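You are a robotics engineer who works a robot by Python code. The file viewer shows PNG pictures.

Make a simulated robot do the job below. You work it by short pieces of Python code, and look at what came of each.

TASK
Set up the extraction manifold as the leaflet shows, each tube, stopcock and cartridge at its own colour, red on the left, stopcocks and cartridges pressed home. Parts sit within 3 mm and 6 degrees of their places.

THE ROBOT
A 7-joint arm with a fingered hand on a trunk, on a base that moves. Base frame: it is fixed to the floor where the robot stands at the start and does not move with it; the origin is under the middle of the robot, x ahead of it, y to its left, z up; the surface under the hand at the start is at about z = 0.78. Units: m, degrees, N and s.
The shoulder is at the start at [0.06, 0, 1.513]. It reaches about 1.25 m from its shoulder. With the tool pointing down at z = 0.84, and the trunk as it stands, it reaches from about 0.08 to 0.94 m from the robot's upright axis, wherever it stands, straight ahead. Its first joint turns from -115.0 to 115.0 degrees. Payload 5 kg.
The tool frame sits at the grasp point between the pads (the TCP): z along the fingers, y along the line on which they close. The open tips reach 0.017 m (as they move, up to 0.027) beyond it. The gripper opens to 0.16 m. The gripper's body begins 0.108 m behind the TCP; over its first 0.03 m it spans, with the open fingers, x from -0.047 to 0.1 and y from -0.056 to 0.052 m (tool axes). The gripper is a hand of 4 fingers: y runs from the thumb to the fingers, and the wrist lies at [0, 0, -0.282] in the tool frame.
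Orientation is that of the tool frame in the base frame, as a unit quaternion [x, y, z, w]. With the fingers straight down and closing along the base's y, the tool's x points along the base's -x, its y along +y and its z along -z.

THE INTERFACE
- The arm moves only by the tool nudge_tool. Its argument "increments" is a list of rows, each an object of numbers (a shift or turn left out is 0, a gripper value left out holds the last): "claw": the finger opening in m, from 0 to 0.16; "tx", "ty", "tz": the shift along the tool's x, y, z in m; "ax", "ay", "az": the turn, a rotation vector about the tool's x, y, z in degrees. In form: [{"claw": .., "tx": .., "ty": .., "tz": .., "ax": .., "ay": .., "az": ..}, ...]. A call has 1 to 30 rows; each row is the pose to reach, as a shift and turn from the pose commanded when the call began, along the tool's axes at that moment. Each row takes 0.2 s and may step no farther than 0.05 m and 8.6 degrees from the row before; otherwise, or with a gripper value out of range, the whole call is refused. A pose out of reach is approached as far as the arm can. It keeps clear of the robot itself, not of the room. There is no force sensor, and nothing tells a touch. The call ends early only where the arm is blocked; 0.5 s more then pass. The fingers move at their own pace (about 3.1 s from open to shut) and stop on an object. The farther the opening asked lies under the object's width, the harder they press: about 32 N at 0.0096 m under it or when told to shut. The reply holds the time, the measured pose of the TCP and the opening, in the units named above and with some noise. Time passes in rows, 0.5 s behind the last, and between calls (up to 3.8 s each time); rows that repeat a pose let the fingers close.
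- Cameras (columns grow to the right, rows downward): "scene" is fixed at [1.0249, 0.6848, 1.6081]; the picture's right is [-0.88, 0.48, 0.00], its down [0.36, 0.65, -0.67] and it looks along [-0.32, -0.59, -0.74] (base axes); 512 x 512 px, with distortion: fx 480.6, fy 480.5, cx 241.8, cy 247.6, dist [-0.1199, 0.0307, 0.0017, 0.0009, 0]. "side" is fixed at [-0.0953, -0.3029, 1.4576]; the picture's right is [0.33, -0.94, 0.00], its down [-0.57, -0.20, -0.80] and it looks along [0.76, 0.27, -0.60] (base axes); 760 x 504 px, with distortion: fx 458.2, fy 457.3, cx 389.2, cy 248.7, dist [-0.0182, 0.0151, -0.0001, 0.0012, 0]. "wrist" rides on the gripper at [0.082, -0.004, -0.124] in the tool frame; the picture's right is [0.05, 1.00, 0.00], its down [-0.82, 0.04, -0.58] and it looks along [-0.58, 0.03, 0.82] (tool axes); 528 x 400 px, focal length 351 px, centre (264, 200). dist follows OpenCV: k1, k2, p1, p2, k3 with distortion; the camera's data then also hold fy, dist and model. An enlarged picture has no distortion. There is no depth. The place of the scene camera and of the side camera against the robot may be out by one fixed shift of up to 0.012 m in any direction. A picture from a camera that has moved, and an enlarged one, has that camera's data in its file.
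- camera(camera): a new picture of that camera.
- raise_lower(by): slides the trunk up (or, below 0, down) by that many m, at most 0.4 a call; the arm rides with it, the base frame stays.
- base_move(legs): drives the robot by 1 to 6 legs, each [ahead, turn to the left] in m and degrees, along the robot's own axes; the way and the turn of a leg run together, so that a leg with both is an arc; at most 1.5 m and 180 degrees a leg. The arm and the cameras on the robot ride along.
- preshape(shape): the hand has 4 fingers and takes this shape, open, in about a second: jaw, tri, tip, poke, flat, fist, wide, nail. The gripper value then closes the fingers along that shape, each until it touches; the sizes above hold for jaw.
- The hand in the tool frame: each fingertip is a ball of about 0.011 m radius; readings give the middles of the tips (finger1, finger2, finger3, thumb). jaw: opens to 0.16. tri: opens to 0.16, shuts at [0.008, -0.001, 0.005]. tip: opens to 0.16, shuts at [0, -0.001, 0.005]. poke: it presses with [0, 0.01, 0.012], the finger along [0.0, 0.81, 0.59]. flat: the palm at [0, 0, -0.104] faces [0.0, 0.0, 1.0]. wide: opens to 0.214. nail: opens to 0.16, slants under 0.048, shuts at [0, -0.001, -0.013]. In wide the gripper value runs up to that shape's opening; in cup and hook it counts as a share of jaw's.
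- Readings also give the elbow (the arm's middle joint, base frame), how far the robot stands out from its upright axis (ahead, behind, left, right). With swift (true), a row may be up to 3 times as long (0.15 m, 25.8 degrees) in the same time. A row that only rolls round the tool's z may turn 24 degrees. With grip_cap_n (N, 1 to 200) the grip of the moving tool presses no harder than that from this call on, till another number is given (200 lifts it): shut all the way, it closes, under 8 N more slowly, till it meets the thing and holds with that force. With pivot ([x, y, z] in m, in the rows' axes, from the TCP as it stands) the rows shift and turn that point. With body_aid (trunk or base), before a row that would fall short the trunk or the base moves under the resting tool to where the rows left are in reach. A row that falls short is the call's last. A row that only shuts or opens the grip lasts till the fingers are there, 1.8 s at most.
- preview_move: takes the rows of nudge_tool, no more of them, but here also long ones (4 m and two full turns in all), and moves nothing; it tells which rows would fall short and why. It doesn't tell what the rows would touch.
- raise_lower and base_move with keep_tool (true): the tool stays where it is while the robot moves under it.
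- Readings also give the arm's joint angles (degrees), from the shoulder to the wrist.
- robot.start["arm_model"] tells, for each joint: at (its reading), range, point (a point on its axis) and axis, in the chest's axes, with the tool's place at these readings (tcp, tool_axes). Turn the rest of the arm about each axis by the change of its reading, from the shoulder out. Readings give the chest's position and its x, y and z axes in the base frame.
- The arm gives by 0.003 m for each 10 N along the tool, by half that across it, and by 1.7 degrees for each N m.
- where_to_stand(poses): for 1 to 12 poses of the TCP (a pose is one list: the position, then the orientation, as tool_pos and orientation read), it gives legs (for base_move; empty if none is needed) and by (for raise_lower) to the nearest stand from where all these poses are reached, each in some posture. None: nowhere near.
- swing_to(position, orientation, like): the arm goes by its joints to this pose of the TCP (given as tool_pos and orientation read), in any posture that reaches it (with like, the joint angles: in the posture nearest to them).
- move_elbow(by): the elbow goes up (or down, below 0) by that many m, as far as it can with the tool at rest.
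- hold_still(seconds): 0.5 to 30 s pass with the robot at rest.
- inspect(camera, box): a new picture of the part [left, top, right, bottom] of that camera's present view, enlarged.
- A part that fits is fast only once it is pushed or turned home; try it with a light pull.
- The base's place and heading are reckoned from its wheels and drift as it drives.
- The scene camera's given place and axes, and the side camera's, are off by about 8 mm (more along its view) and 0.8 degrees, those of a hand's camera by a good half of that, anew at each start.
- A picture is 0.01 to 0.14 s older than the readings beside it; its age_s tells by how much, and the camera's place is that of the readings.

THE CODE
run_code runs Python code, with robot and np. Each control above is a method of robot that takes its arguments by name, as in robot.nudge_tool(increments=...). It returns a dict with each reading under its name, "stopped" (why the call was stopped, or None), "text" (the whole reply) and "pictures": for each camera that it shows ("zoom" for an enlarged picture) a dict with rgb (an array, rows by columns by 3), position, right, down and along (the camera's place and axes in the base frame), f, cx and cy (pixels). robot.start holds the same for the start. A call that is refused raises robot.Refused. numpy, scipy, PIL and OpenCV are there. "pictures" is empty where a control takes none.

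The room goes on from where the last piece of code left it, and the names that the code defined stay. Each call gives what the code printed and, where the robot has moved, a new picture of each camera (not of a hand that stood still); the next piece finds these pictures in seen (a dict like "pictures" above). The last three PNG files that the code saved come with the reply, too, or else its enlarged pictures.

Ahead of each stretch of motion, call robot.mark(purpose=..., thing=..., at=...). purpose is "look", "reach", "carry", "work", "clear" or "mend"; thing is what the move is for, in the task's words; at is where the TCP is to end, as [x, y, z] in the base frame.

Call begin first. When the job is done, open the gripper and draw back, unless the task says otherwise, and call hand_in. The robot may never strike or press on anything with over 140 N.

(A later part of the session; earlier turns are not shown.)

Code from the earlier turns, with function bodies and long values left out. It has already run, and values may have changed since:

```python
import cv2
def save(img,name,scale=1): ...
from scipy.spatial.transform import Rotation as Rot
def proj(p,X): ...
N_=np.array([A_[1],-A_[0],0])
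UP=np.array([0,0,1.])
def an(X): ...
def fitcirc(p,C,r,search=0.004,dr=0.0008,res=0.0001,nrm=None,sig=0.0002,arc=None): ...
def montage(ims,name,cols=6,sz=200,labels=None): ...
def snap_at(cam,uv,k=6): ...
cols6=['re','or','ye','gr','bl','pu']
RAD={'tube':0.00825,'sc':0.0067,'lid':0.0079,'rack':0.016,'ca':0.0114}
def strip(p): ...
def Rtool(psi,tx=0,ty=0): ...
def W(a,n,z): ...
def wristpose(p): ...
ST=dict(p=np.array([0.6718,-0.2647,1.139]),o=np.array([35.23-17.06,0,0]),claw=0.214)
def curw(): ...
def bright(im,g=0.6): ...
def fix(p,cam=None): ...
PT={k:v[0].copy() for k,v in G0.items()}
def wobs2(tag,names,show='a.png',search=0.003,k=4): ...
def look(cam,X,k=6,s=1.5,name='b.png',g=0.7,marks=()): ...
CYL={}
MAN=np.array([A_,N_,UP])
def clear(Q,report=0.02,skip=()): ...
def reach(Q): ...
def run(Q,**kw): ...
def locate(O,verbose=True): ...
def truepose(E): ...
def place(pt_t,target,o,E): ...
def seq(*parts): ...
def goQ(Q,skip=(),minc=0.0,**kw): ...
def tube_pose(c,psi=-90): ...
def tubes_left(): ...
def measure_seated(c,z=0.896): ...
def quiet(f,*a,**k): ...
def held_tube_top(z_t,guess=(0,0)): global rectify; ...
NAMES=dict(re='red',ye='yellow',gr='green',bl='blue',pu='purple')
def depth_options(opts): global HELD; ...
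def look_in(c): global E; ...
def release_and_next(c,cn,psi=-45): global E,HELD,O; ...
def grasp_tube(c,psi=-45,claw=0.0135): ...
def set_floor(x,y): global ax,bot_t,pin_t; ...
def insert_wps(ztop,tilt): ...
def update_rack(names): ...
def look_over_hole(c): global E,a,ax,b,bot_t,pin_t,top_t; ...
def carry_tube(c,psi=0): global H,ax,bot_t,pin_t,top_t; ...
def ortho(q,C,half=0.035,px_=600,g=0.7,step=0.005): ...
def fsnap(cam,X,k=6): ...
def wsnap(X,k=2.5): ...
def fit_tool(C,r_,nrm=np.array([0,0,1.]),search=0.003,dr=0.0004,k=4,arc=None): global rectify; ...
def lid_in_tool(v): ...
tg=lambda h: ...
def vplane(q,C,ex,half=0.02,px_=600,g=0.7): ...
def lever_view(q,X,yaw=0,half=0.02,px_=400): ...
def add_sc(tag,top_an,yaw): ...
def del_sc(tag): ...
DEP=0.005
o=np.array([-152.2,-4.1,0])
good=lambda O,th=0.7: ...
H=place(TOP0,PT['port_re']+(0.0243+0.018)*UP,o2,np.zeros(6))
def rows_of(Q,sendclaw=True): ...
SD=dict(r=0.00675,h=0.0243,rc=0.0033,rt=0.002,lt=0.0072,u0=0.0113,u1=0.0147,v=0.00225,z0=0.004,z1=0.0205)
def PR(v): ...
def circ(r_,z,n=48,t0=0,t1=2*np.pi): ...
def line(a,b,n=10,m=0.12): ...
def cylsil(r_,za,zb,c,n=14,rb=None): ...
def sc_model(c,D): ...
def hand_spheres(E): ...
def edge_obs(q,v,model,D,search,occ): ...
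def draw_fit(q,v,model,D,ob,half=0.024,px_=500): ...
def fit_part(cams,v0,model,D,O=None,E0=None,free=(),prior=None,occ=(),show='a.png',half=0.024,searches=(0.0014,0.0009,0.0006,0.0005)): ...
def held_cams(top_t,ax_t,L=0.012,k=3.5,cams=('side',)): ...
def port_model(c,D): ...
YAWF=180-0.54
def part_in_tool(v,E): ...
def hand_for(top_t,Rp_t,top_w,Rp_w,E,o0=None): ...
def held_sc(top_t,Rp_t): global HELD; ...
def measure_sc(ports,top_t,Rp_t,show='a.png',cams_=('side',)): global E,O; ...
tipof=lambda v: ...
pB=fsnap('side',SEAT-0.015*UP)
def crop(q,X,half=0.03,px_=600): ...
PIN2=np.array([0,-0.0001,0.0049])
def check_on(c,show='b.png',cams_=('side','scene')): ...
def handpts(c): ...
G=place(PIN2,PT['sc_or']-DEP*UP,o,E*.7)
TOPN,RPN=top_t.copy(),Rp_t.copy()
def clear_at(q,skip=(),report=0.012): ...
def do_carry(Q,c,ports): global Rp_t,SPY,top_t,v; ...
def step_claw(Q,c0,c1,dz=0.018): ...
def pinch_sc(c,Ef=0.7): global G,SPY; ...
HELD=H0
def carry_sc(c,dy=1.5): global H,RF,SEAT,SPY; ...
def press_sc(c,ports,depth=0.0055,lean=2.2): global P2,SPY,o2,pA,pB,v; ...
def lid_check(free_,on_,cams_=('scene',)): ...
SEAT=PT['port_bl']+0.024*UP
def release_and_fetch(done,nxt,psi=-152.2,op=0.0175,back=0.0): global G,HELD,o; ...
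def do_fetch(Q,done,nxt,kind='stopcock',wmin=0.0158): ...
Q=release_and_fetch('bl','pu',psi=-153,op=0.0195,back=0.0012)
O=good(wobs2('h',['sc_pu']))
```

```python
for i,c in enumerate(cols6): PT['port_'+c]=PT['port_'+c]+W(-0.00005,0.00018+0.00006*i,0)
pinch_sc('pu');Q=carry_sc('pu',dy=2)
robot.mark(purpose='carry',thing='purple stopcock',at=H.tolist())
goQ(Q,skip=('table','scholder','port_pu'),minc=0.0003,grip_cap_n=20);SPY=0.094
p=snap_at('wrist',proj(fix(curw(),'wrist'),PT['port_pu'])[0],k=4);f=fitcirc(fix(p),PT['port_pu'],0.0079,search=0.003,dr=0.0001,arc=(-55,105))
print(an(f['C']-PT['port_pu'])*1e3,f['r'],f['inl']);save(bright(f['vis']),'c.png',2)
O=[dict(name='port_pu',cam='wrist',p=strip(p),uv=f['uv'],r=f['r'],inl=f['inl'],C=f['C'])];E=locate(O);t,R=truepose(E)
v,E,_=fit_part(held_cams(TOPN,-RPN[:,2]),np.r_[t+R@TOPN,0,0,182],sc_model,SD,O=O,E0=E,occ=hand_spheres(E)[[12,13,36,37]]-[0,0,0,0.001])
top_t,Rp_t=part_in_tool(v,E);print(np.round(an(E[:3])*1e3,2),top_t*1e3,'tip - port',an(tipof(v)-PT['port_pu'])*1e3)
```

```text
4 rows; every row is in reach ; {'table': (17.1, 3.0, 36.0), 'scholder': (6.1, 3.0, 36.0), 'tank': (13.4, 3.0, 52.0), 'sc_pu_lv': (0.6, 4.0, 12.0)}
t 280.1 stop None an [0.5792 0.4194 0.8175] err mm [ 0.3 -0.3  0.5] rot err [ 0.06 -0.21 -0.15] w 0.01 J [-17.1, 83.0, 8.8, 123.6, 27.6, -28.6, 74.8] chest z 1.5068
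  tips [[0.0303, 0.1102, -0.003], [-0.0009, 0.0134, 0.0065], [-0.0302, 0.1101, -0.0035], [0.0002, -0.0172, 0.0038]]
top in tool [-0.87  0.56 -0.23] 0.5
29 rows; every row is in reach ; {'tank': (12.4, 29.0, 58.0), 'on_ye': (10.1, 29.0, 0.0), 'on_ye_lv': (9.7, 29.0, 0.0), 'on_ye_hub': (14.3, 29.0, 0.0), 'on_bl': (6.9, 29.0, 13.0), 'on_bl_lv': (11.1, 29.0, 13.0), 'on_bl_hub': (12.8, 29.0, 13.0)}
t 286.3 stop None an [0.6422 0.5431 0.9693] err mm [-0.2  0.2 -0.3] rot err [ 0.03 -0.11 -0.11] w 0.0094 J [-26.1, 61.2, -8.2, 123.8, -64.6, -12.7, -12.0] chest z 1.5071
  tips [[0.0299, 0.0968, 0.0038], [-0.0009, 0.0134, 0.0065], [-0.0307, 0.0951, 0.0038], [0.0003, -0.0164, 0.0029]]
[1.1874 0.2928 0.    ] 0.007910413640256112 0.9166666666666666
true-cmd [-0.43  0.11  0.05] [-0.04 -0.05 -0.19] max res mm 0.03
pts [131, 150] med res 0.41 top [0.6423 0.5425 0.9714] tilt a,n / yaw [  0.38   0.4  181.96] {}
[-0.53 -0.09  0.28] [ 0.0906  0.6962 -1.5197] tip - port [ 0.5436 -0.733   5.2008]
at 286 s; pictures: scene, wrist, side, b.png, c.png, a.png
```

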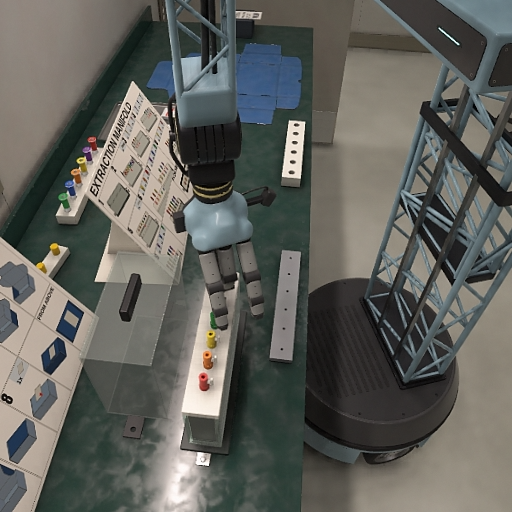

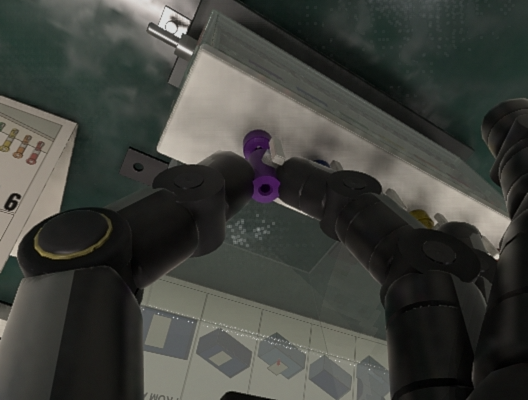

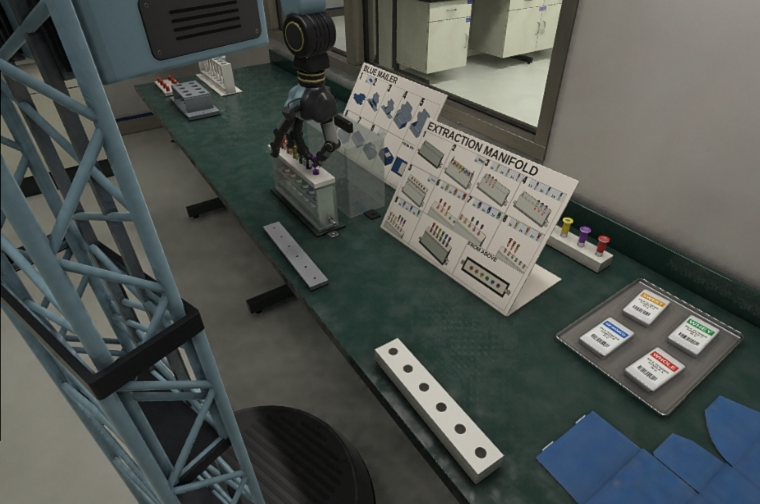

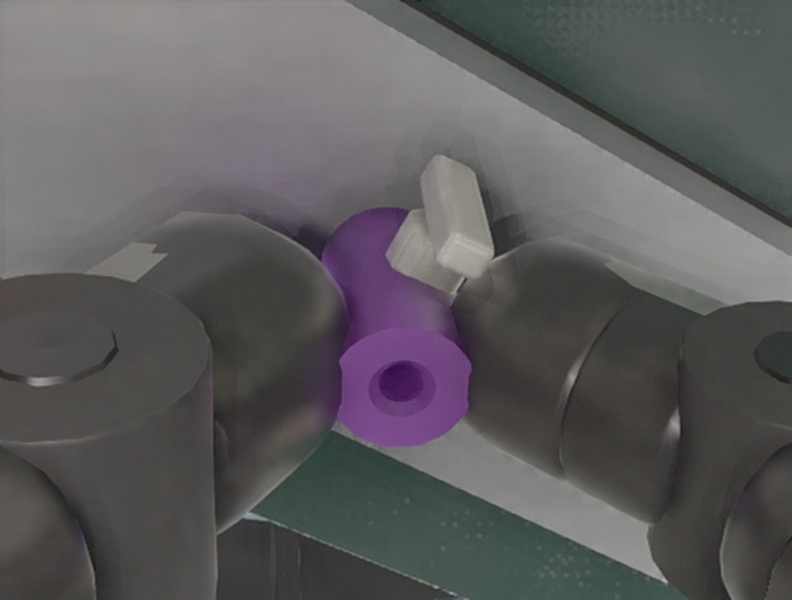

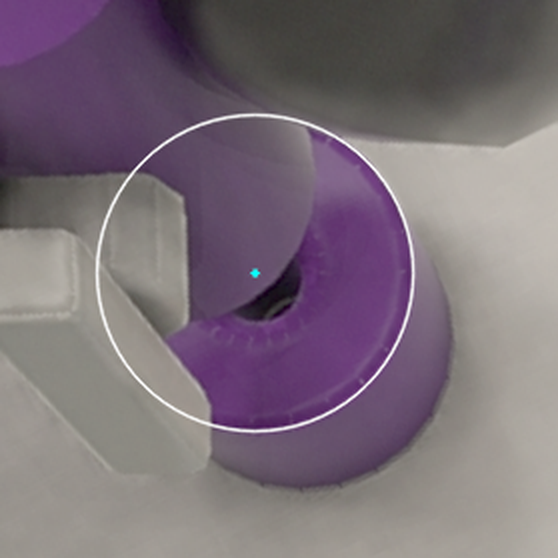

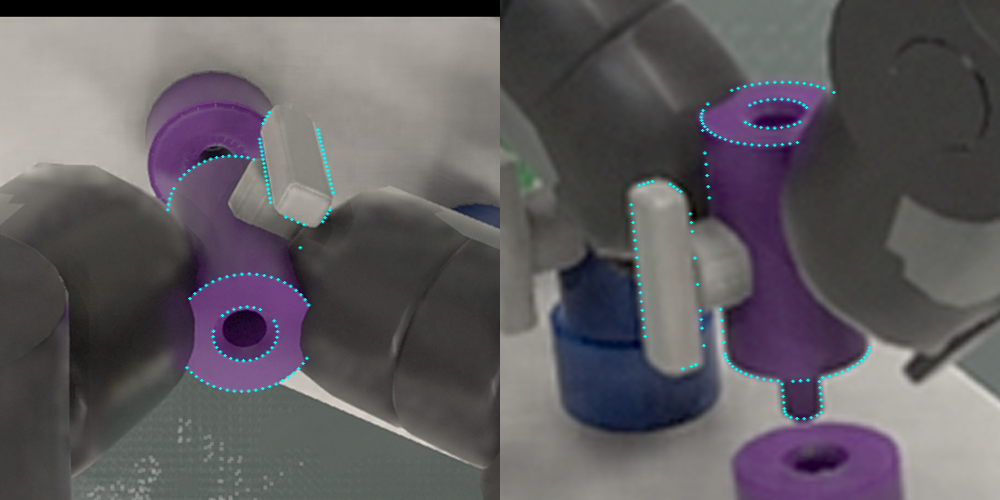

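```python
RF=Rot.from_rotvec(np.radians(-0.8)*Rtool(*ST['o'])[:,0]).as_matrix()@PR([0,0,0,0,0,YAWF+2.5])
press_sc('pu',[],lean=1.8)
```

```text
move [ -0.39   0.48 -11.42] [26.5  -4.53  0.06]
{'on_ye': (5.0, 0), 'on_ye_lv': (3.4, 0), 'on_ye_hub': (5.3, 0), 'on_gr': (5.4, 2), 'on_bl': (1.1, 15), 'on_bl_lv': (2.4, 15), 'on_bl_hub': (4.5, 14)} {'on_ye': (5.3, 0), 'on_ye_lv': (3.2, 0), 'on_bl': (1.9, 14), 'on_bl_lv': (4.4, 14)}
t 287.9 stop None an [0.6417 0.5431 0.9583] err mm [-0.3 -0.2  5.7] rot err [-0.05  0.24  0.  ] w 0.0101 J [-27.2, 63.0, -9.6, 123.0, -62.7, -14.8, -13.4] chest z 1.5077
  tips [[0.0299, 0.0968, 0.0038], [-0.0008, 0.0139, 0.0052], [-0.0307, 0.0951, 0.0038], [0.0006, -0.0153, 0.0026]]
t 288.5 stop None an [0.6423 0.5437 0.9596] err mm [0.4 0.2 0.2] rot err [0.12 0.04 0.01] w 0.01 J [-25.7, 62.8, -9.1, 123.3, -63.7, -16.0, -13.7] chest z 1.5071
  tips [[0.0299, 0.0968, 0.0038], [-0.0008, 0.0139, 0.0052], [-0.0307, 0.0951, 0.0038], [0.0006, -0.0153, 0.0026]]
at 289 s; pictures: scene, wrist, side, b.png
```

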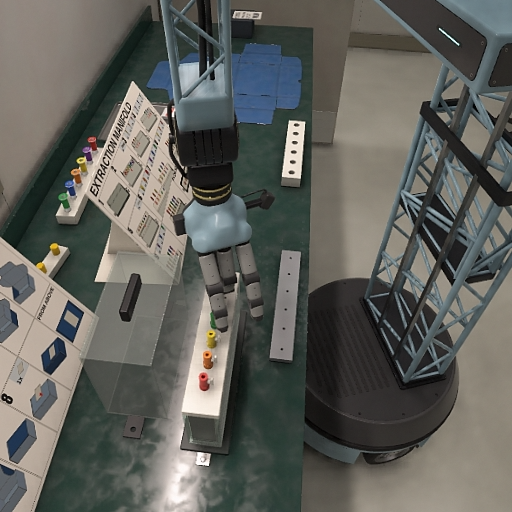

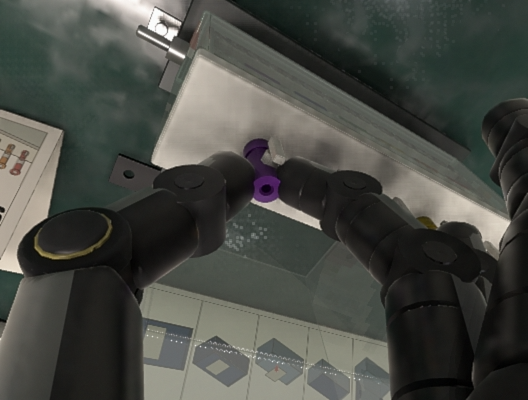

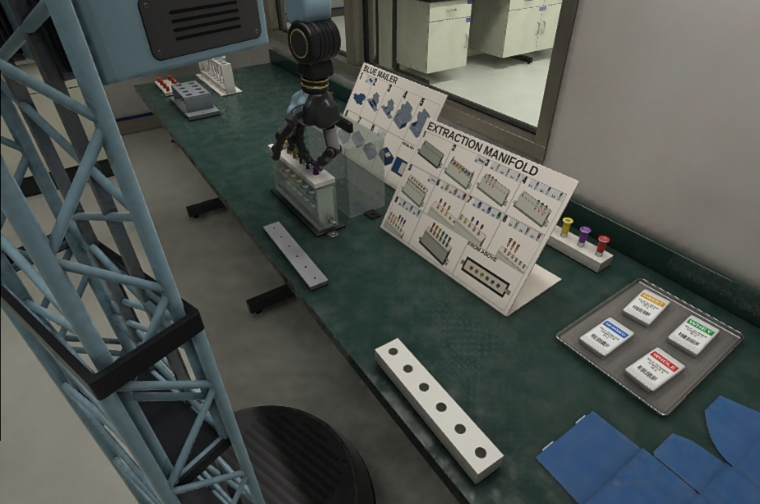

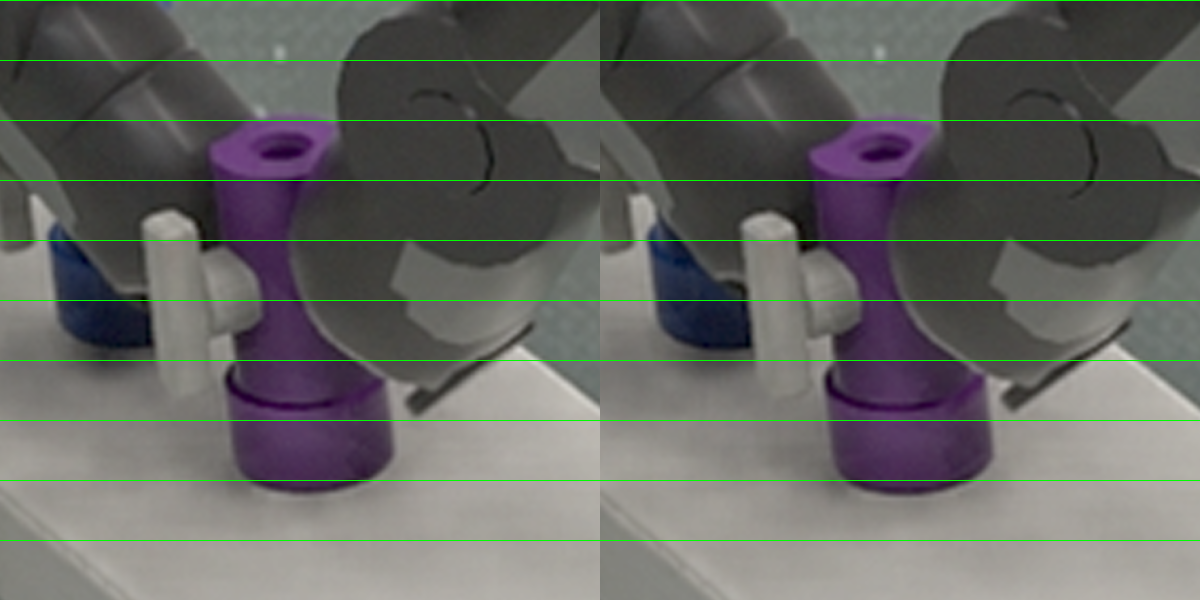

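```python
run(np.array([np.r_[ST['p']+0.0013*UP,ST['o'],0.0]]));pC=fsnap('side',SEAT-0.015*UP)
ims=[crop(q,SEAT-0.016*UP) for q in(pB,pC)]
for im in ims:
    for y in range(0,600,60): cv2.line(im,(0,y),(600,y),(0,255,0),1)
montage(ims,'b.png',cols=2,sz=600)
```

```text
t 289.1 stop None an [0.6414 0.5427 0.9596] err mm [-0.4 -0.8 -1.1] rot err [0.12 0.04 0.01] w 0.0099 J [-25.6, 62.6, -9.0, 123.4, -63.9, -15.9, -13.7] chest z 1.5073
  tips [[0.0299, 0.0968, 0.0038], [0.0, 0.0145, 0.0057], [-0.0307, 0.0951, 0.0038], [0.0006, -0.0153, 0.0026]]
at 289 s; pictures: scene, wrist, side, b.png
```

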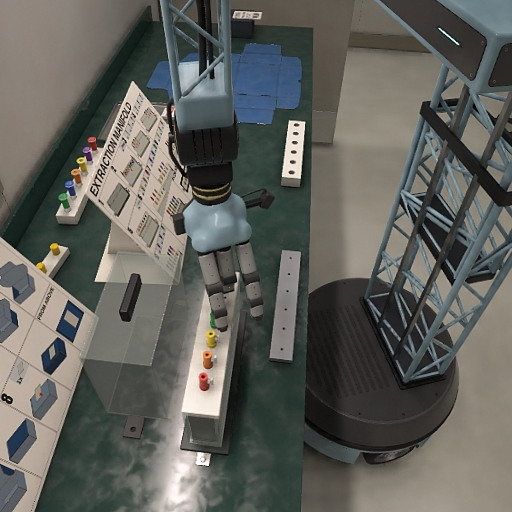

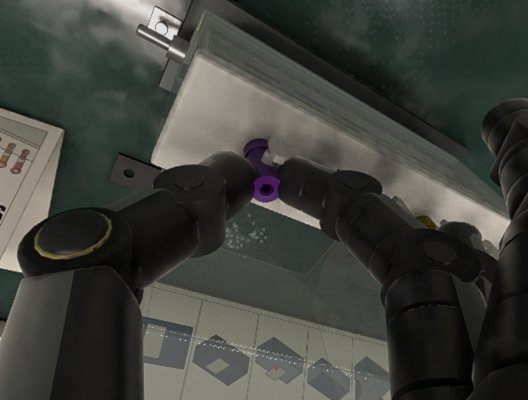

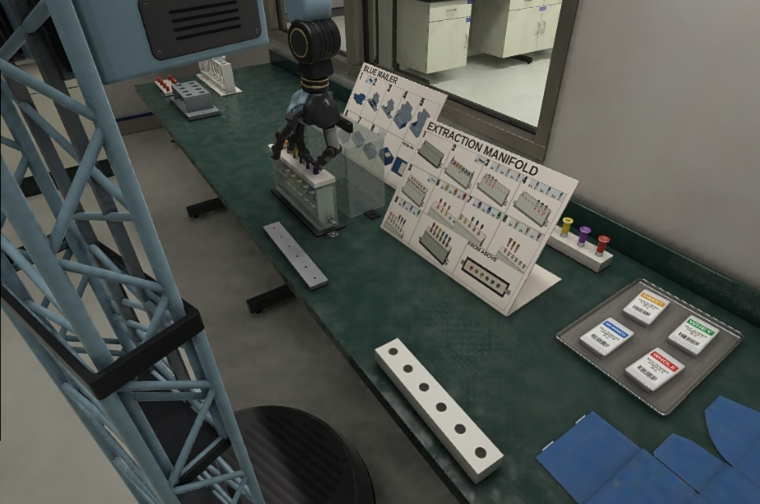

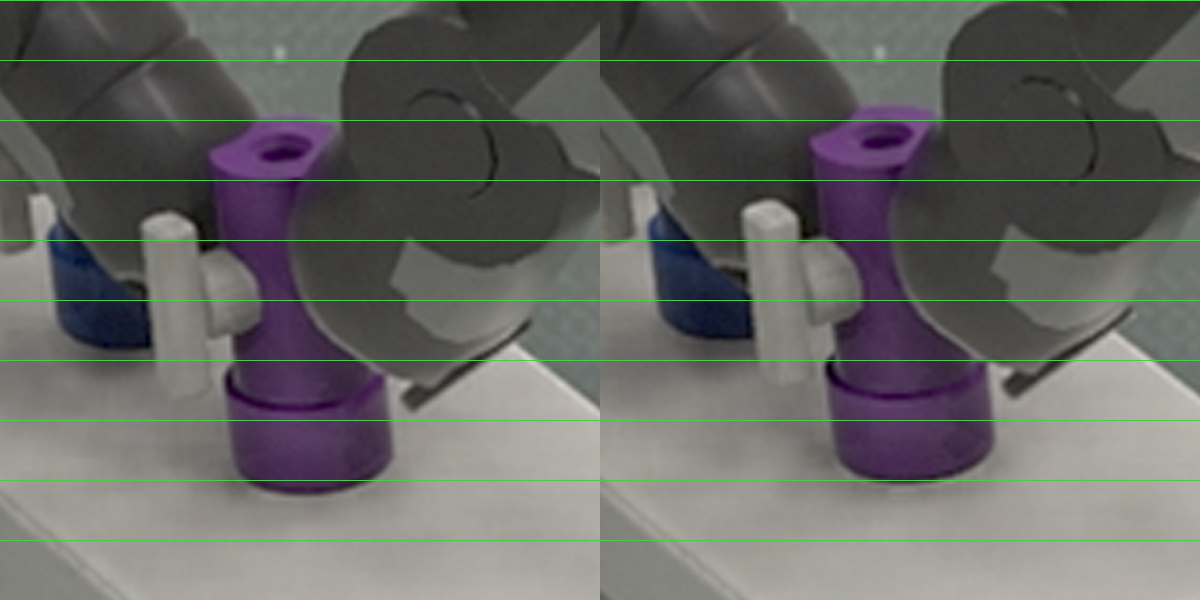

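```python
ims=[]
for cam,c in(('side','re'),('scene','gr'),('scene','re')):
    X=PT['ca_'+c]-0.022*UP;q=fsnap(cam,X);d=X-q['position'];ex=np.cross(d,UP);ex/=np.linalg.norm(ex);ims.append(vplane(q,X,ex,half=0.032,px_=640))
montage(ims[:2],'a.png',cols=2,sz=640)
look('scene',(PT['ca_ye']+PT['ca_or'])/2-0.03*UP-0.04*N_,k=2.5,s=2,name='b.png');look('side',PT['ca_pu']-0.03*UP-0.05*N_,k=4,name='c.png');
```

```text
at 289 s; pictures: a.png, b.png, c.png
```

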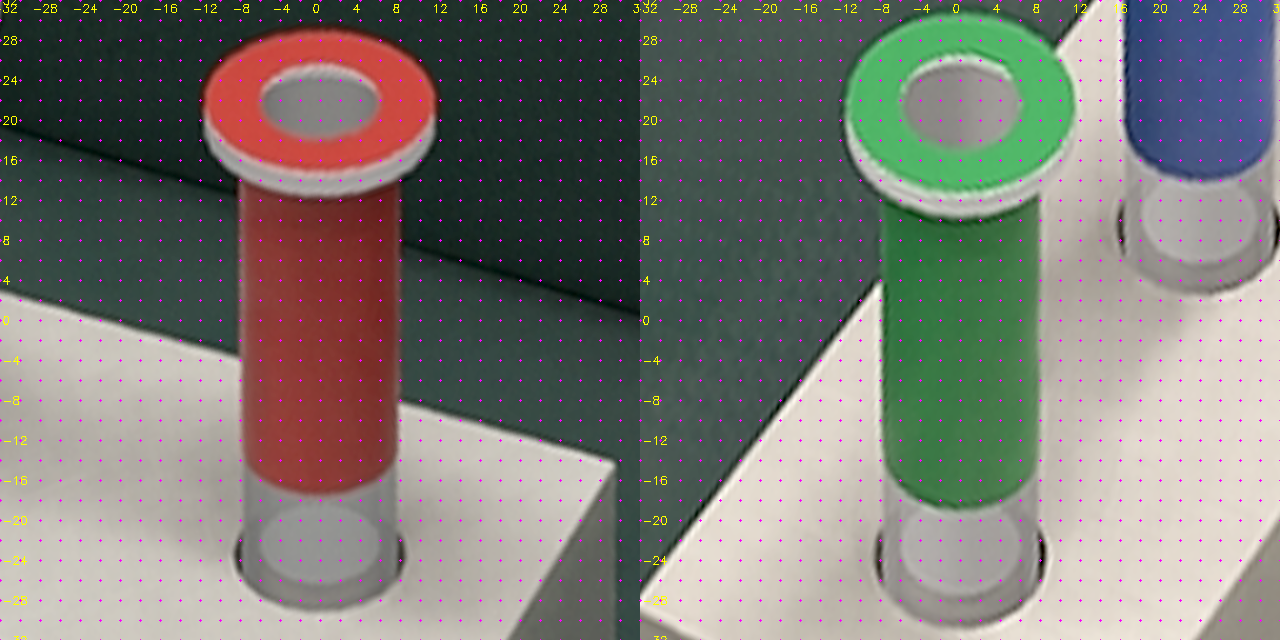

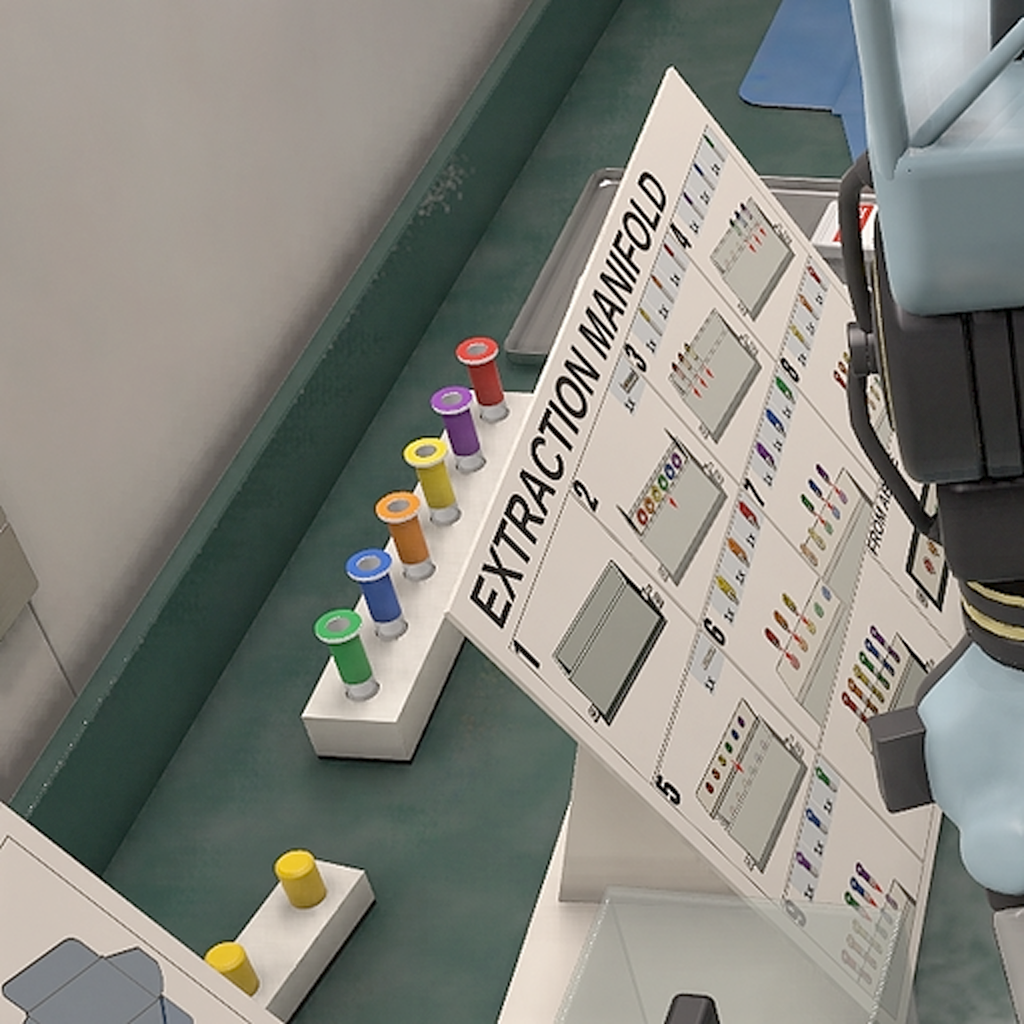

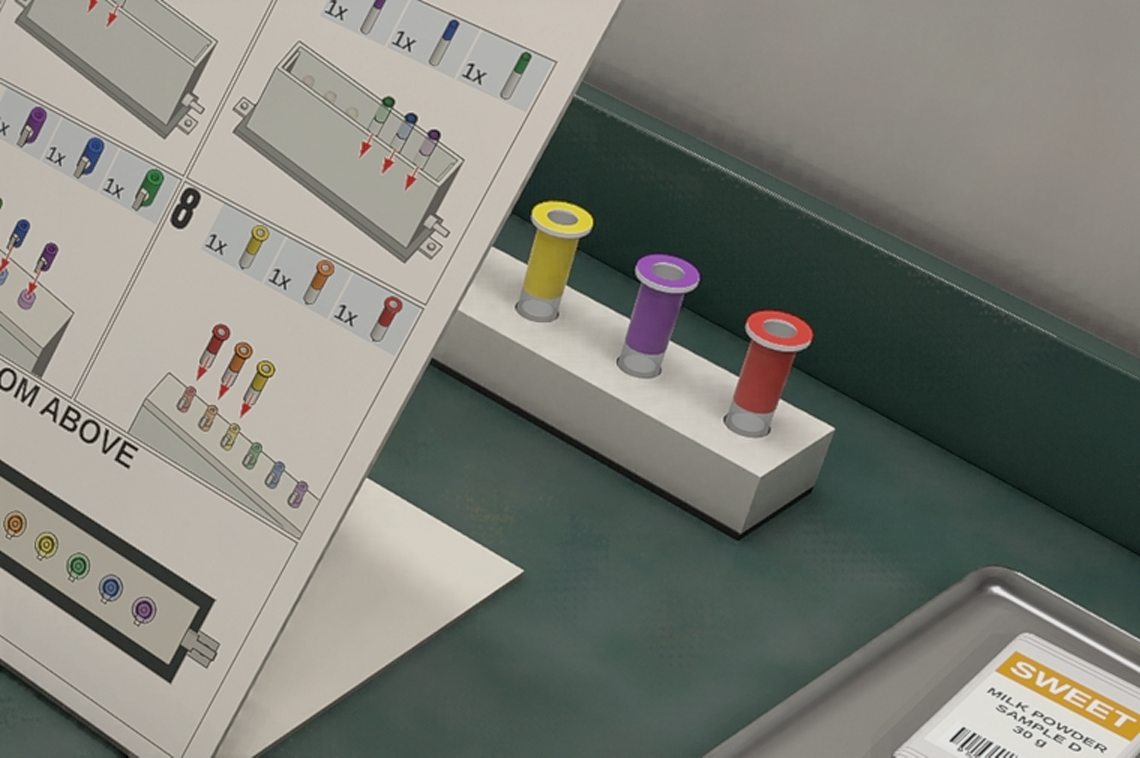

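```python
CD=dict(rf=0.0116,tf=0.0025,rb=0.006,r=0.0079,zb=0.034,h=0.045,rt=0.00175,lt=1e-5,bot=0)
def ca_model(c,D):
    Ed=[circ(D['rf'],0,60),circ(D['rb'],0,36)]
    s,(t0,t1)=cylsil(D['rf'],0,-D['tf'],c,2);Ed+=[circ(D['rf'],-D['tf'],24,t0,t1)]
    s,(t0,t1)=cylsil(D['r'],-D['tf'],-D['h'],c,40);Ed+=s+[circ(D['r'],-D['zb'],24,t0,t1)]
    if D['bot']:
        Ed+=[circ(D['r'],-D['h'],24,t0,t1)];s,(t0,t1)=cylsil(D['rt'],-D['h'],-D['h']-D['lt'],c,12);Ed+=s+[circ(D['rt'],-D['h']-D['lt'],8,t0,t1)]
    P=np.concatenate([e[0] for e in Ed]);T=np.concatenate([e[1] for e in Ed])
    def inside(X,m):
        rad=np.hypot(X[...,0],X[...,1]);z=X[...,2];return (rad<D['r']-m)&(z<-m)&(z>-D['h']+m)|(rad<D['rf']-m)&(z<-m)&(z>-D['tf']+m)
    return P,T,np.ones(len(P),bool),inside
for c in('ye','pu','re'):
    vv,_,Dc=fit_part([fsnap(k,PT['ca_'+c]-0.02*UP) for k in('side','scene')],np.r_[PT['ca_'+c],0,0,0],ca_model,CD,free=('rf','tf','rb','r','zb'),prior=[.001,.001,.001,2,2,.01],half=0.03,searches=(0.0012,0.0008,0.0006));print(an(vv[:3]-PT['ca_'+c])*1e3)
def add_ca(tag,top_an,L=0.045): CYL[tag]=(np.array(top_an),0.0117,0.0026);CYL[tag+'_b']=(np.array(top_an),0.008,L)
for c in cols6: add_ca('ca_'+c,an(PT['ca_'+c]))
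H0=HELD;HELD=[];DEPC=0.018;HELDW=0.0135
for psi in(38,42,46,50):
    oo=np.array([psi,-4.1,0])
    for c in('re','or'):
        Gg=place(PIN2,PT['ca_'+c]-DEPC*UP,oo,np.zeros(6));SPY=0.094
        print(psi,c,clear_at(np.r_[Gg,oo,0.034],report=0.02),clear_at(np.r_[Gg,oo,0.0],report=0.006))
HELD=H0
```

```text
pts [214, 206] med res 0.45 top [0.2033 0.9769 0.8575] tilt a,n / yaw [-0.   -0.03 -0.  ] {'rf': np.float64(11.4), 'tf': np.float64(2.51), 'rb': np.float64(5.88), 'r': np.float64(7.91), 'zb': np.float64(34.18)}
[ 0.151  -0.0547  0.039 ]
pts [214, 204] med res 0.38 top [0.1553 0.9779 0.8575] tilt a,n / yaw [-0.15 -0.09  0.  ] {'rf': np.float64(11.46), 'tf': np.float64(2.41), 'rb': np.float64(6.01), 'r': np.float64(7.92), 'zb': np.float64(34.33)}
[ 0.016  -0.0321  0.0369]
pts [215, 210] med res 0.46 top [0.1073 0.979  0.8575] tilt a,n / yaw [-0.   -0.15 -0.  ] {'rf': np.float64(11.45), 'tf': np.float64(2.47), 'rb': np.float64(6.08), 'r': np.float64(7.91), 'zb': np.float64(34.33)}
[ 0.0979 -0.0811 -0.0542]
38 re {'caholder': (14.3, 36), 'wall': (14.4, 54), 'ca_re': (10.4, 12), 'ca_pu': (5.7, 15), 'ca_re_b': (8.1, 12), 'ca_pu_b': (9.4, 15), 'leaflet': (18.1, 24)} {'ca_re': (2.1, 38), 'ca_ye': (5.8, 3), 'ca_pu': (5.7, 16), 'ca_re_b': (-2.1, 12)}
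38 or {'caholder': (14.3, 36), 'wall': (17.9, 54), 'ca_or': (10.4, 12), 'ca_ye': (3.1, 40), 'ca_bl': (5.7, 15), 'ca_or_b': (8.1, 12), 'ca_ye_b': (6.8, 40), 'ca_bl_b': (9.4, 15)} {'ca_or': (2.1, 38), 'ca_ye': (3.6, 40), 'ca_gr': (5.7, 3), 'ca_bl': (5.6, 16), 'ca_or_b': (-2.1, 12)}
42 re {'caholder': (14.3, 36), 'wall': (13.3, 54), 'ca_re': (10.4, 12), 'ca_pu': (8.4, 15), 'ca_re_b': (8.1, 12), 'ca_pu_b': (12.1, 15), 'leaflet': (12.7, 24)} {'ca_re': (2.1, 38), 'ca_re_b': (-2.1, 12)}
42 or {'caholder': (14.3, 36), 'wall': (16.8, 54), 'ca_or': (10.4, 12), 'ca_ye': (5.9, 40), 'ca_bl': (8.3, 15), 'ca_or_b': (8.1, 12), 'ca_ye_b': (9.6, 40), 'ca_bl_b': (12.0, 15), 'leaflet': (17.4, 24)} {'ca_or': (2.1, 38), 'ca_ye': (5.8, 40), 'ca_or_b': (-2.1, 12)}
46 re {'caholder': (14.3, 36), 'wall': (12.2, 54), 'ca_re': (10.4, 12), 'ca_pu': (11.0, 15), 'ca_re_b': (8.1, 12), 'ca_pu_b': (14.7, 15), 'leaflet': (7.7, 24)} {'ca_re': (2.1, 38), 'ca_re_b': (-2.1, 12)}
46 or {'caholder': (14.3, 36), 'wall': (15.7, 54), 'ca_or': (10.4, 12), 'ca_ye': (8.6, 39), 'ca_bl': (11.0, 15), 'ca_or_b': (8.1, 12), 'ca_ye_b': (12.3, 39), 'ca_bl_b': (14.7, 15), 'leaflet': (12.4, 24)} {'ca_or': (2.1, 38), 'ca_or_b': (-2.1, 12)}
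50 re {'caholder': (14.3, 36), 'wall': (11.3, 54), 'ca_re': (10.4, 12), 'ca_pu': (13.7, 15), 'ca_re_b': (8.1, 12), 'ca_pu_b': (17.1, 14), 'leaflet': (3.2, 24)} {'ca_re': (2.1, 38), 'ca_re_b': (-2.1, 12)}
50 or {'caholder': (14.3, 36), 'wall': (14.8, 54), 'ca_or': (10.4, 12), 'ca_ye': (11.3, 39), 'ca_bl': (13.6, 15), 'ca_or_b': (8.1, 12), 'ca_ye_b': (14.9, 38), 'ca_bl_b': (17.1, 14), 'leaflet': (8.0, 24)} {'ca_or': (2.1, 38), 'ca_or_b': (-2.1, 12)}
at 289 s; pictures: a.png
```

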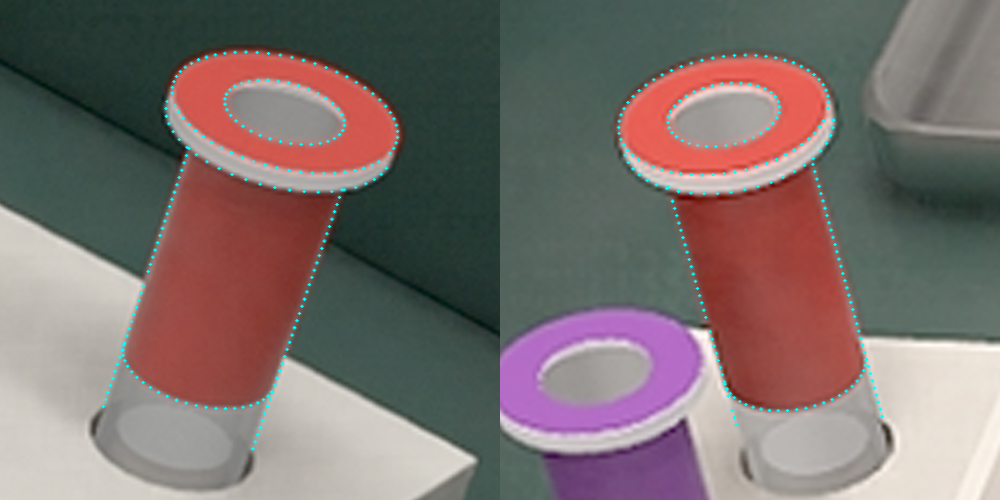

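```python
CD.update(rf=0.01145,tf=0.0025,rb=0.006,r=0.0079,zb=0.0343)
OC=np.array([43.,-4.1,0]);CLW=0.034
def fetch_ca(c,op,back,lift,o_mid=None):
    global G,o
    P0=ST['p']-back*UP;o0=ST['o'].copy();o=OC.copy();G=place(PIN2,PT['ca_'+c]-DEPC*UP,o,np.zeros(6));g=an(G);p0=an(P0)
    wps=[dict(p=P0+0.010*UP,v=0.012,b=0.002),dict(p=P0+lift*UP,v=0.025,b=0.015),dict(p=W(p0[0]+(g[0]-p0[0])*0.3,p0[1]+(g[1]-p0[1])*0.25,1.085),o=(o0*0.6+o*0.4),b=0.08),
         dict(p=W(g[0],g[1],1.105),o=o,b=0.07),dict(p=G+0.07*UP,b=0.01),dict(p=G+0.036*UP,v=0.014)]
    Q=seq([np.r_[P0,o0,op]],dict(wps=wps));Q=step_claw(Q,op,CLW,dz=0.03);s0=ST['claw'];ST['claw']=op
    ok=reach(Q);cl={k:tuple(map(float,x)) for k,x in clear(Q[1:],report=0.025).items()};ST['claw']=s0;print(len(Q),ok,cl)
    return Q,ok[0],cl
HELD=[];add_sc('on_pu',an(PT['port_pu'])+[0,0,0.024],YAWF+1.5)
Q,ok,cl=fetch_ca('re',0.0185,0.0013,0.035);print(np.round(np.c_[Q[:,:3]@MAN.T,Q[:,3],Q[:,6]],3))
print(reach(np.r_[Q,[np.r_[G,o,CLW]]]))
```

```text
26 (True, 'every row is in reach') {'wall': (13.0, 20.0, 54.0), 'tank': (16.9, 1.0, 36.0), 'ca_re': (12.3, 25.0, 36.0), 'ca_pu': (18.1, 25.0, 12.0), 'port_bl': (16.2, 1.0, 12.0), 'port_pu': (12.2, 1.0, 36.0), 'on_ye': (14.2, 1.0, 0.0), 'on_ye_lv': (13.5, 1.0, 0.0), 'on_ye_hub': (18.5, 1.0, 0.0), 'on_bl': (2.6, 1.0, 13.0), 'on_bl_lv': (5.1, 1.0, 14.0), 'on_bl_hub': (6.6, 1.0, 13.0), 'ca_re_b': (15.0, 25.0, 36.0), 'ca_pu_b': (21.0, 25.0, 12.0), 'on_pu': (1.7, 1.0, 12.0), 'on_pu_lv': (4.9, 1.0, 12.0), 'on_pu_hub': (4.3, 1.0, 12.0), 'leaflet': (16.7, 25.0, 24.0)}
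[[ 0.642  0.543  0.959 26.498  0.018]
 [ 0.642  0.543  0.965 26.498  0.018]
 [ 0.642  0.544  0.986 26.509  0.018]
 [ 0.618  0.56   1.008 27.477  0.034]
 [ 0.585  0.582  1.027 28.84   0.034]
 [ 0.552  0.605  1.045 30.204  0.034]
 [ 0.518  0.628  1.063 31.541  0.034]
 [ 0.485  0.653  1.076 32.767  0.034]
 [ 0.451  0.68   1.085 33.855  0.034]
 [ 0.417  0.708  1.088 34.795  0.034]
 [ 0.384  0.737  1.09  35.675  0.034]
 [ 0.351  0.766  1.092 36.555  0.034]
 [ 0.317  0.796  1.094 37.435  0.034]
 [ 0.284  0.825  1.096 38.315  0.034]
 [ 0.251  0.854  1.097 39.195  0.034]
 [ 0.218  0.883  1.099 40.075  0.034]
 [ 0.184  0.912  1.101 40.955  0.034]
 [ 0.151  0.941  1.102 41.835  0.034]
 [ 0.12   0.967  1.087 42.644  0.034]
 [ 0.107  0.979  1.047 42.987  0.034]
 [ 0.107  0.979  1.003 43.     0.034]
 [ 0.107  0.979  0.959 43.     0.034]
 [ 0.107  0.979  0.918 43.     0.034]
 [ 0.107  0.979  0.901 43.     0.034]
 [ 0.107  0.979  0.887 43.     0.034]
 [ 0.107  0.979  0.88  43.     0.034]]
(True, 'every row is in reach')
at 289 s; pictures: scene, wrist, side
```

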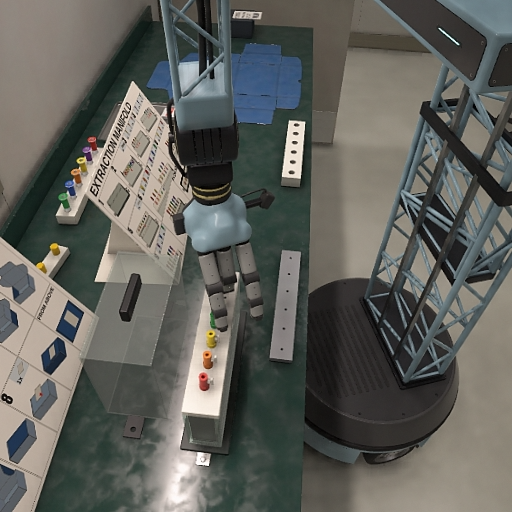

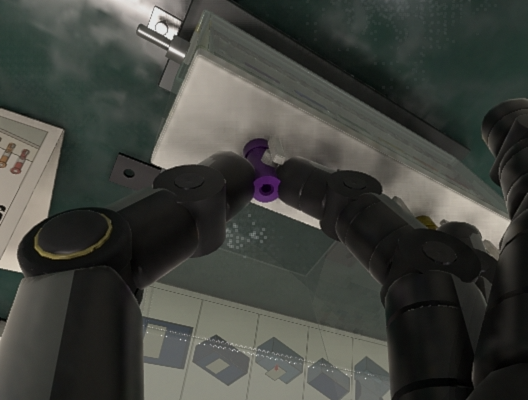

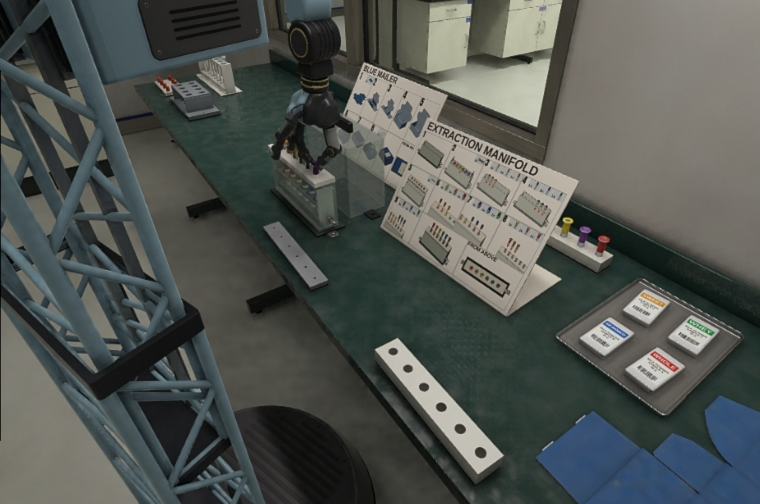

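```python
do_fetch(Q,'pu','ca_re')
O=good(wobs2('h',['ca_re','ca_pu','ca_ye']));E=locate(O)
lid_check([],cols6,cams_=('scene','side'))
look('side',PT['port_gr']+0.01*UP,k=5,name='b.png');look('scene',PT['ca_ye']+0.1*UP,k=1.6,s=2,name='c.png');
```

```text
t 290.7 stop None an [0.6417 0.5427 0.9591] err mm [-0.1 -0.7 -0.3] rot err [0.02 0.1  0.01] w 0.0194 J [-25.5, 62.7, -9.0, 123.3, -63.9, -16.0, -13.7] chest z 1.5074
  tips [[0.0307, 0.1204, -0.0109], [-0.0006, 0.0195, 0.006], [-0.0302, 0.1162, -0.0084], [0.0005, -0.0226, 0.0047]]
t 296.2 stop None an [0.1067 0.9801 0.8836] err mm [-0.3  0.8  3.2] rot err [ 0.17 -0.09 -0.19] w 0.0335 J [22.8, 94.2, -34.1, 45.1, -132.7, -54.5, 11.2] chest z 1.5068
  tips [[0.0295, 0.123, -0.0128], [0.0003, 0.0275, 0.0051], [-0.03, 0.1238, -0.014], [-0.0005, -0.0303, 0.0046]]
ca_re [-1.28 -0.36  0.  ] 11.26 1.0
ca_pu [-1.9  -0.12  0.  ] 11.21 0.51
ca_ye [-2.31  0.04  0.  ] 11.08 0.49
true-cmd [0.77 0.19 0.51] [ 0.09 -0.08 -0.23] max res mm 0.04
('re', array([ 0.25, -0.08,  0.06]), np.float64(1.2))
('or', array([ 0.27, -0.17,  0.19]), np.float64(0.1))
('ye', array([ 0.5 , -0.07,  0.19]), np.float64(0.4))
('gr', array([ 0.54, -0.12, -0.1 ]), np.float64(1.1))
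('bl', array([ 0.43, -0.09,  0.  ]), np.float64(1.4))
('pu', array([ 0.33, -0.12, -0.06]), np.float64(0.9))
at 296 s; pictures: scene, wrist, side, a.png, b.png, c.png
```

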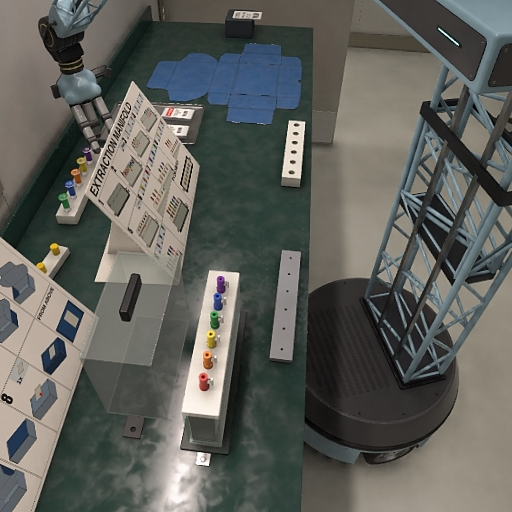

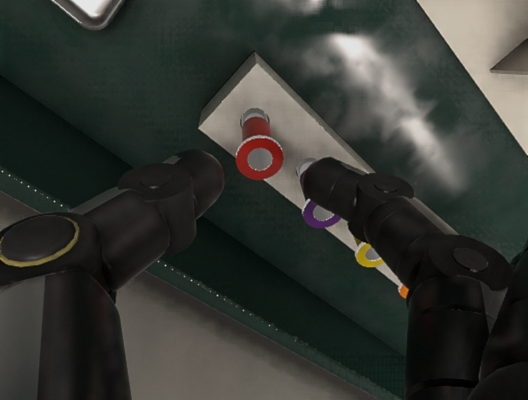

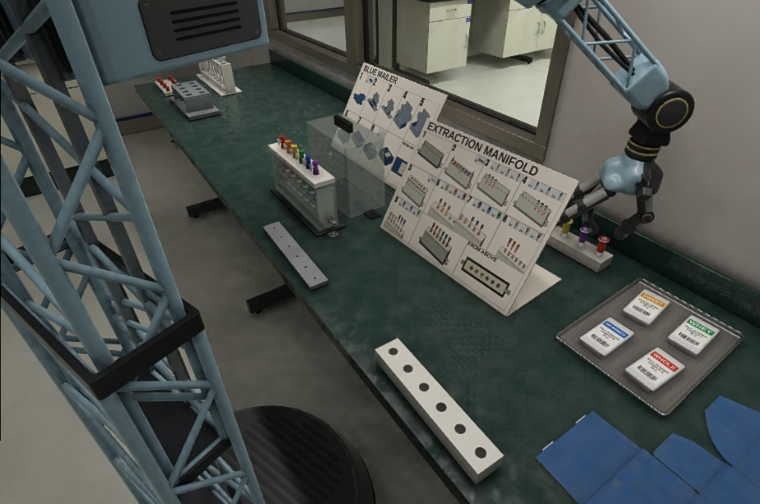

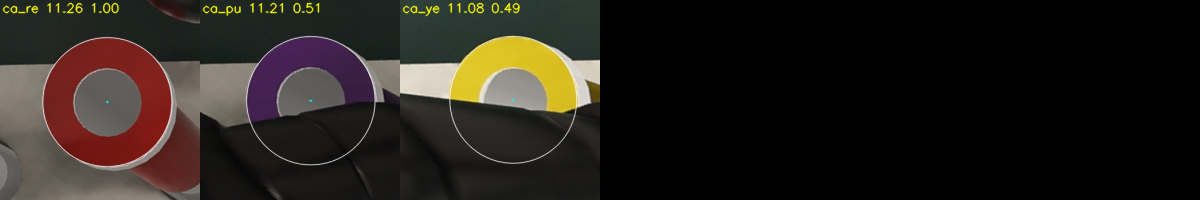

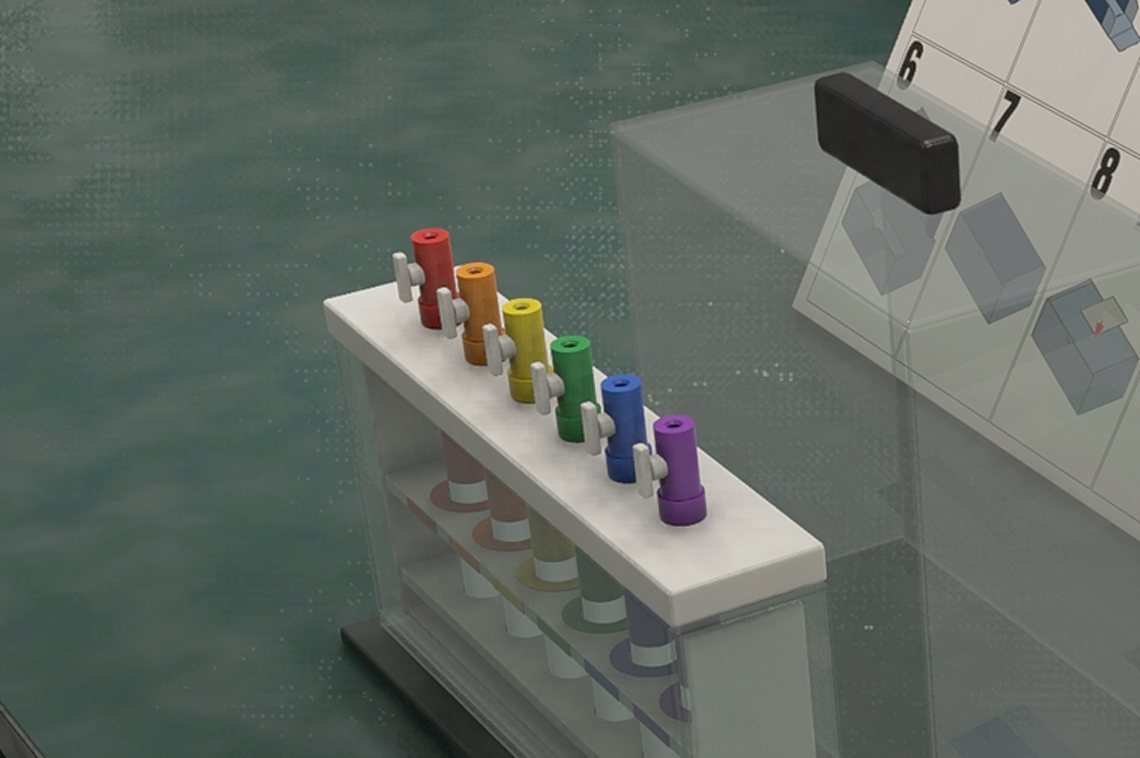

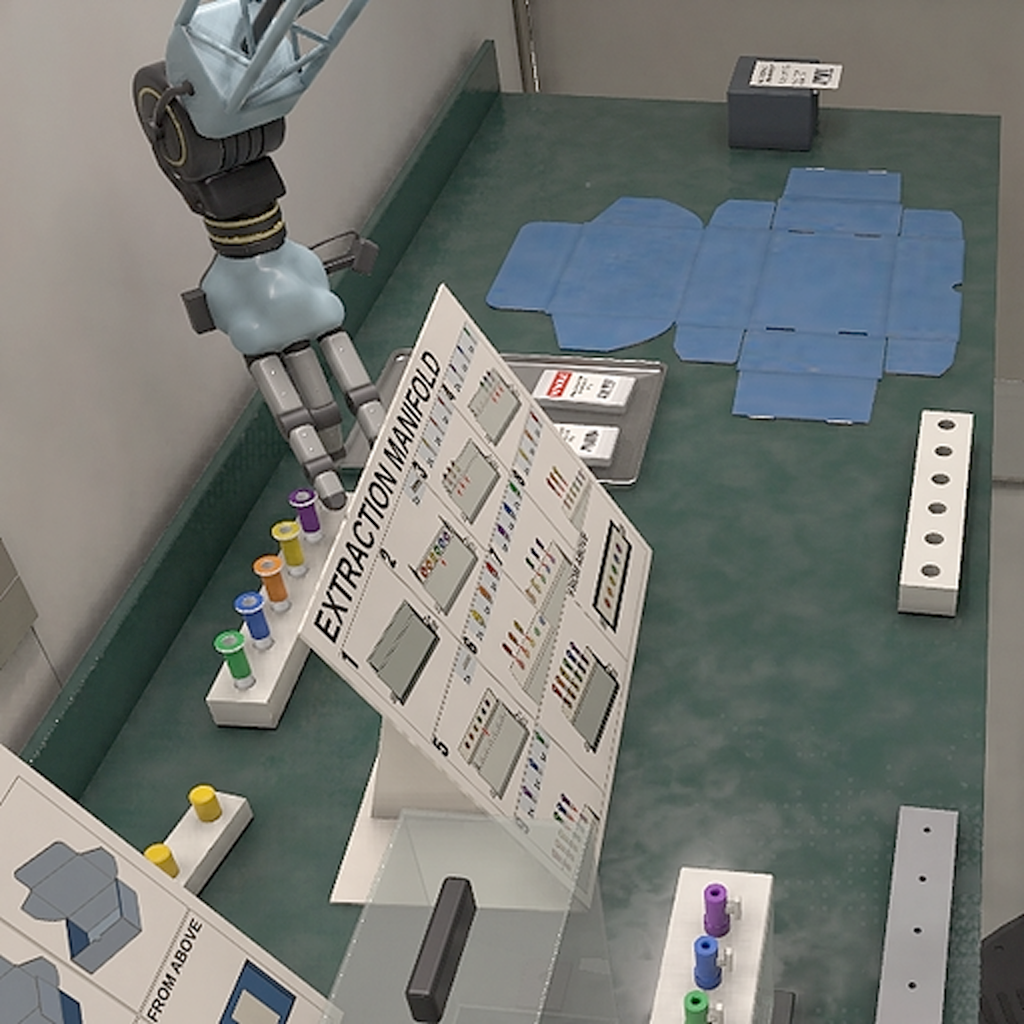

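```python
for c in cols6: PT['on_'+c]=PT['port_'+c]+W(0.0003,-0.0001,0.0242)
RAD['on']=0.0067;RAD['ca']=0.0113
O=good(quiet(wobs2,'h',['ca_re','ca_pu','ca_ye']),0.45);E=locate(O)
for k in range(3):
    p=curw();tt,RR=wristpose(p);print(np.round(an(tt-ST['p'])*1e3,2))
pw=wsnap(PT['ca_re']-0.02*UP,k=3);pw['cam']='ref'
vv,_,_=fit_part([pw],np.r_[PT['ca_re'],0,0,0],ca_model,CD,prior=[.002,.002,.003,.1,.1,.01],half=0.03);print(an(vv[:3]-PT['ca_re'])*1e3)
```

```text
true-cmd [ 0.52 -0.17  1.36] [ 0.09 -0.07 -0.18] max res mm 0.09
[-0.26  0.01  0.09]
[-0.26  0.01  0.09]
[-0.26  0.01  0.09]
pts [186] med res 0.23 top [0.1075 0.9792 0.8568] tilt a,n / yaw [ 0.02 -0.01  0.  ] {}
[ 0.3461  0.1273 -0.688 ]
at 296 s; pictures: a.png
```

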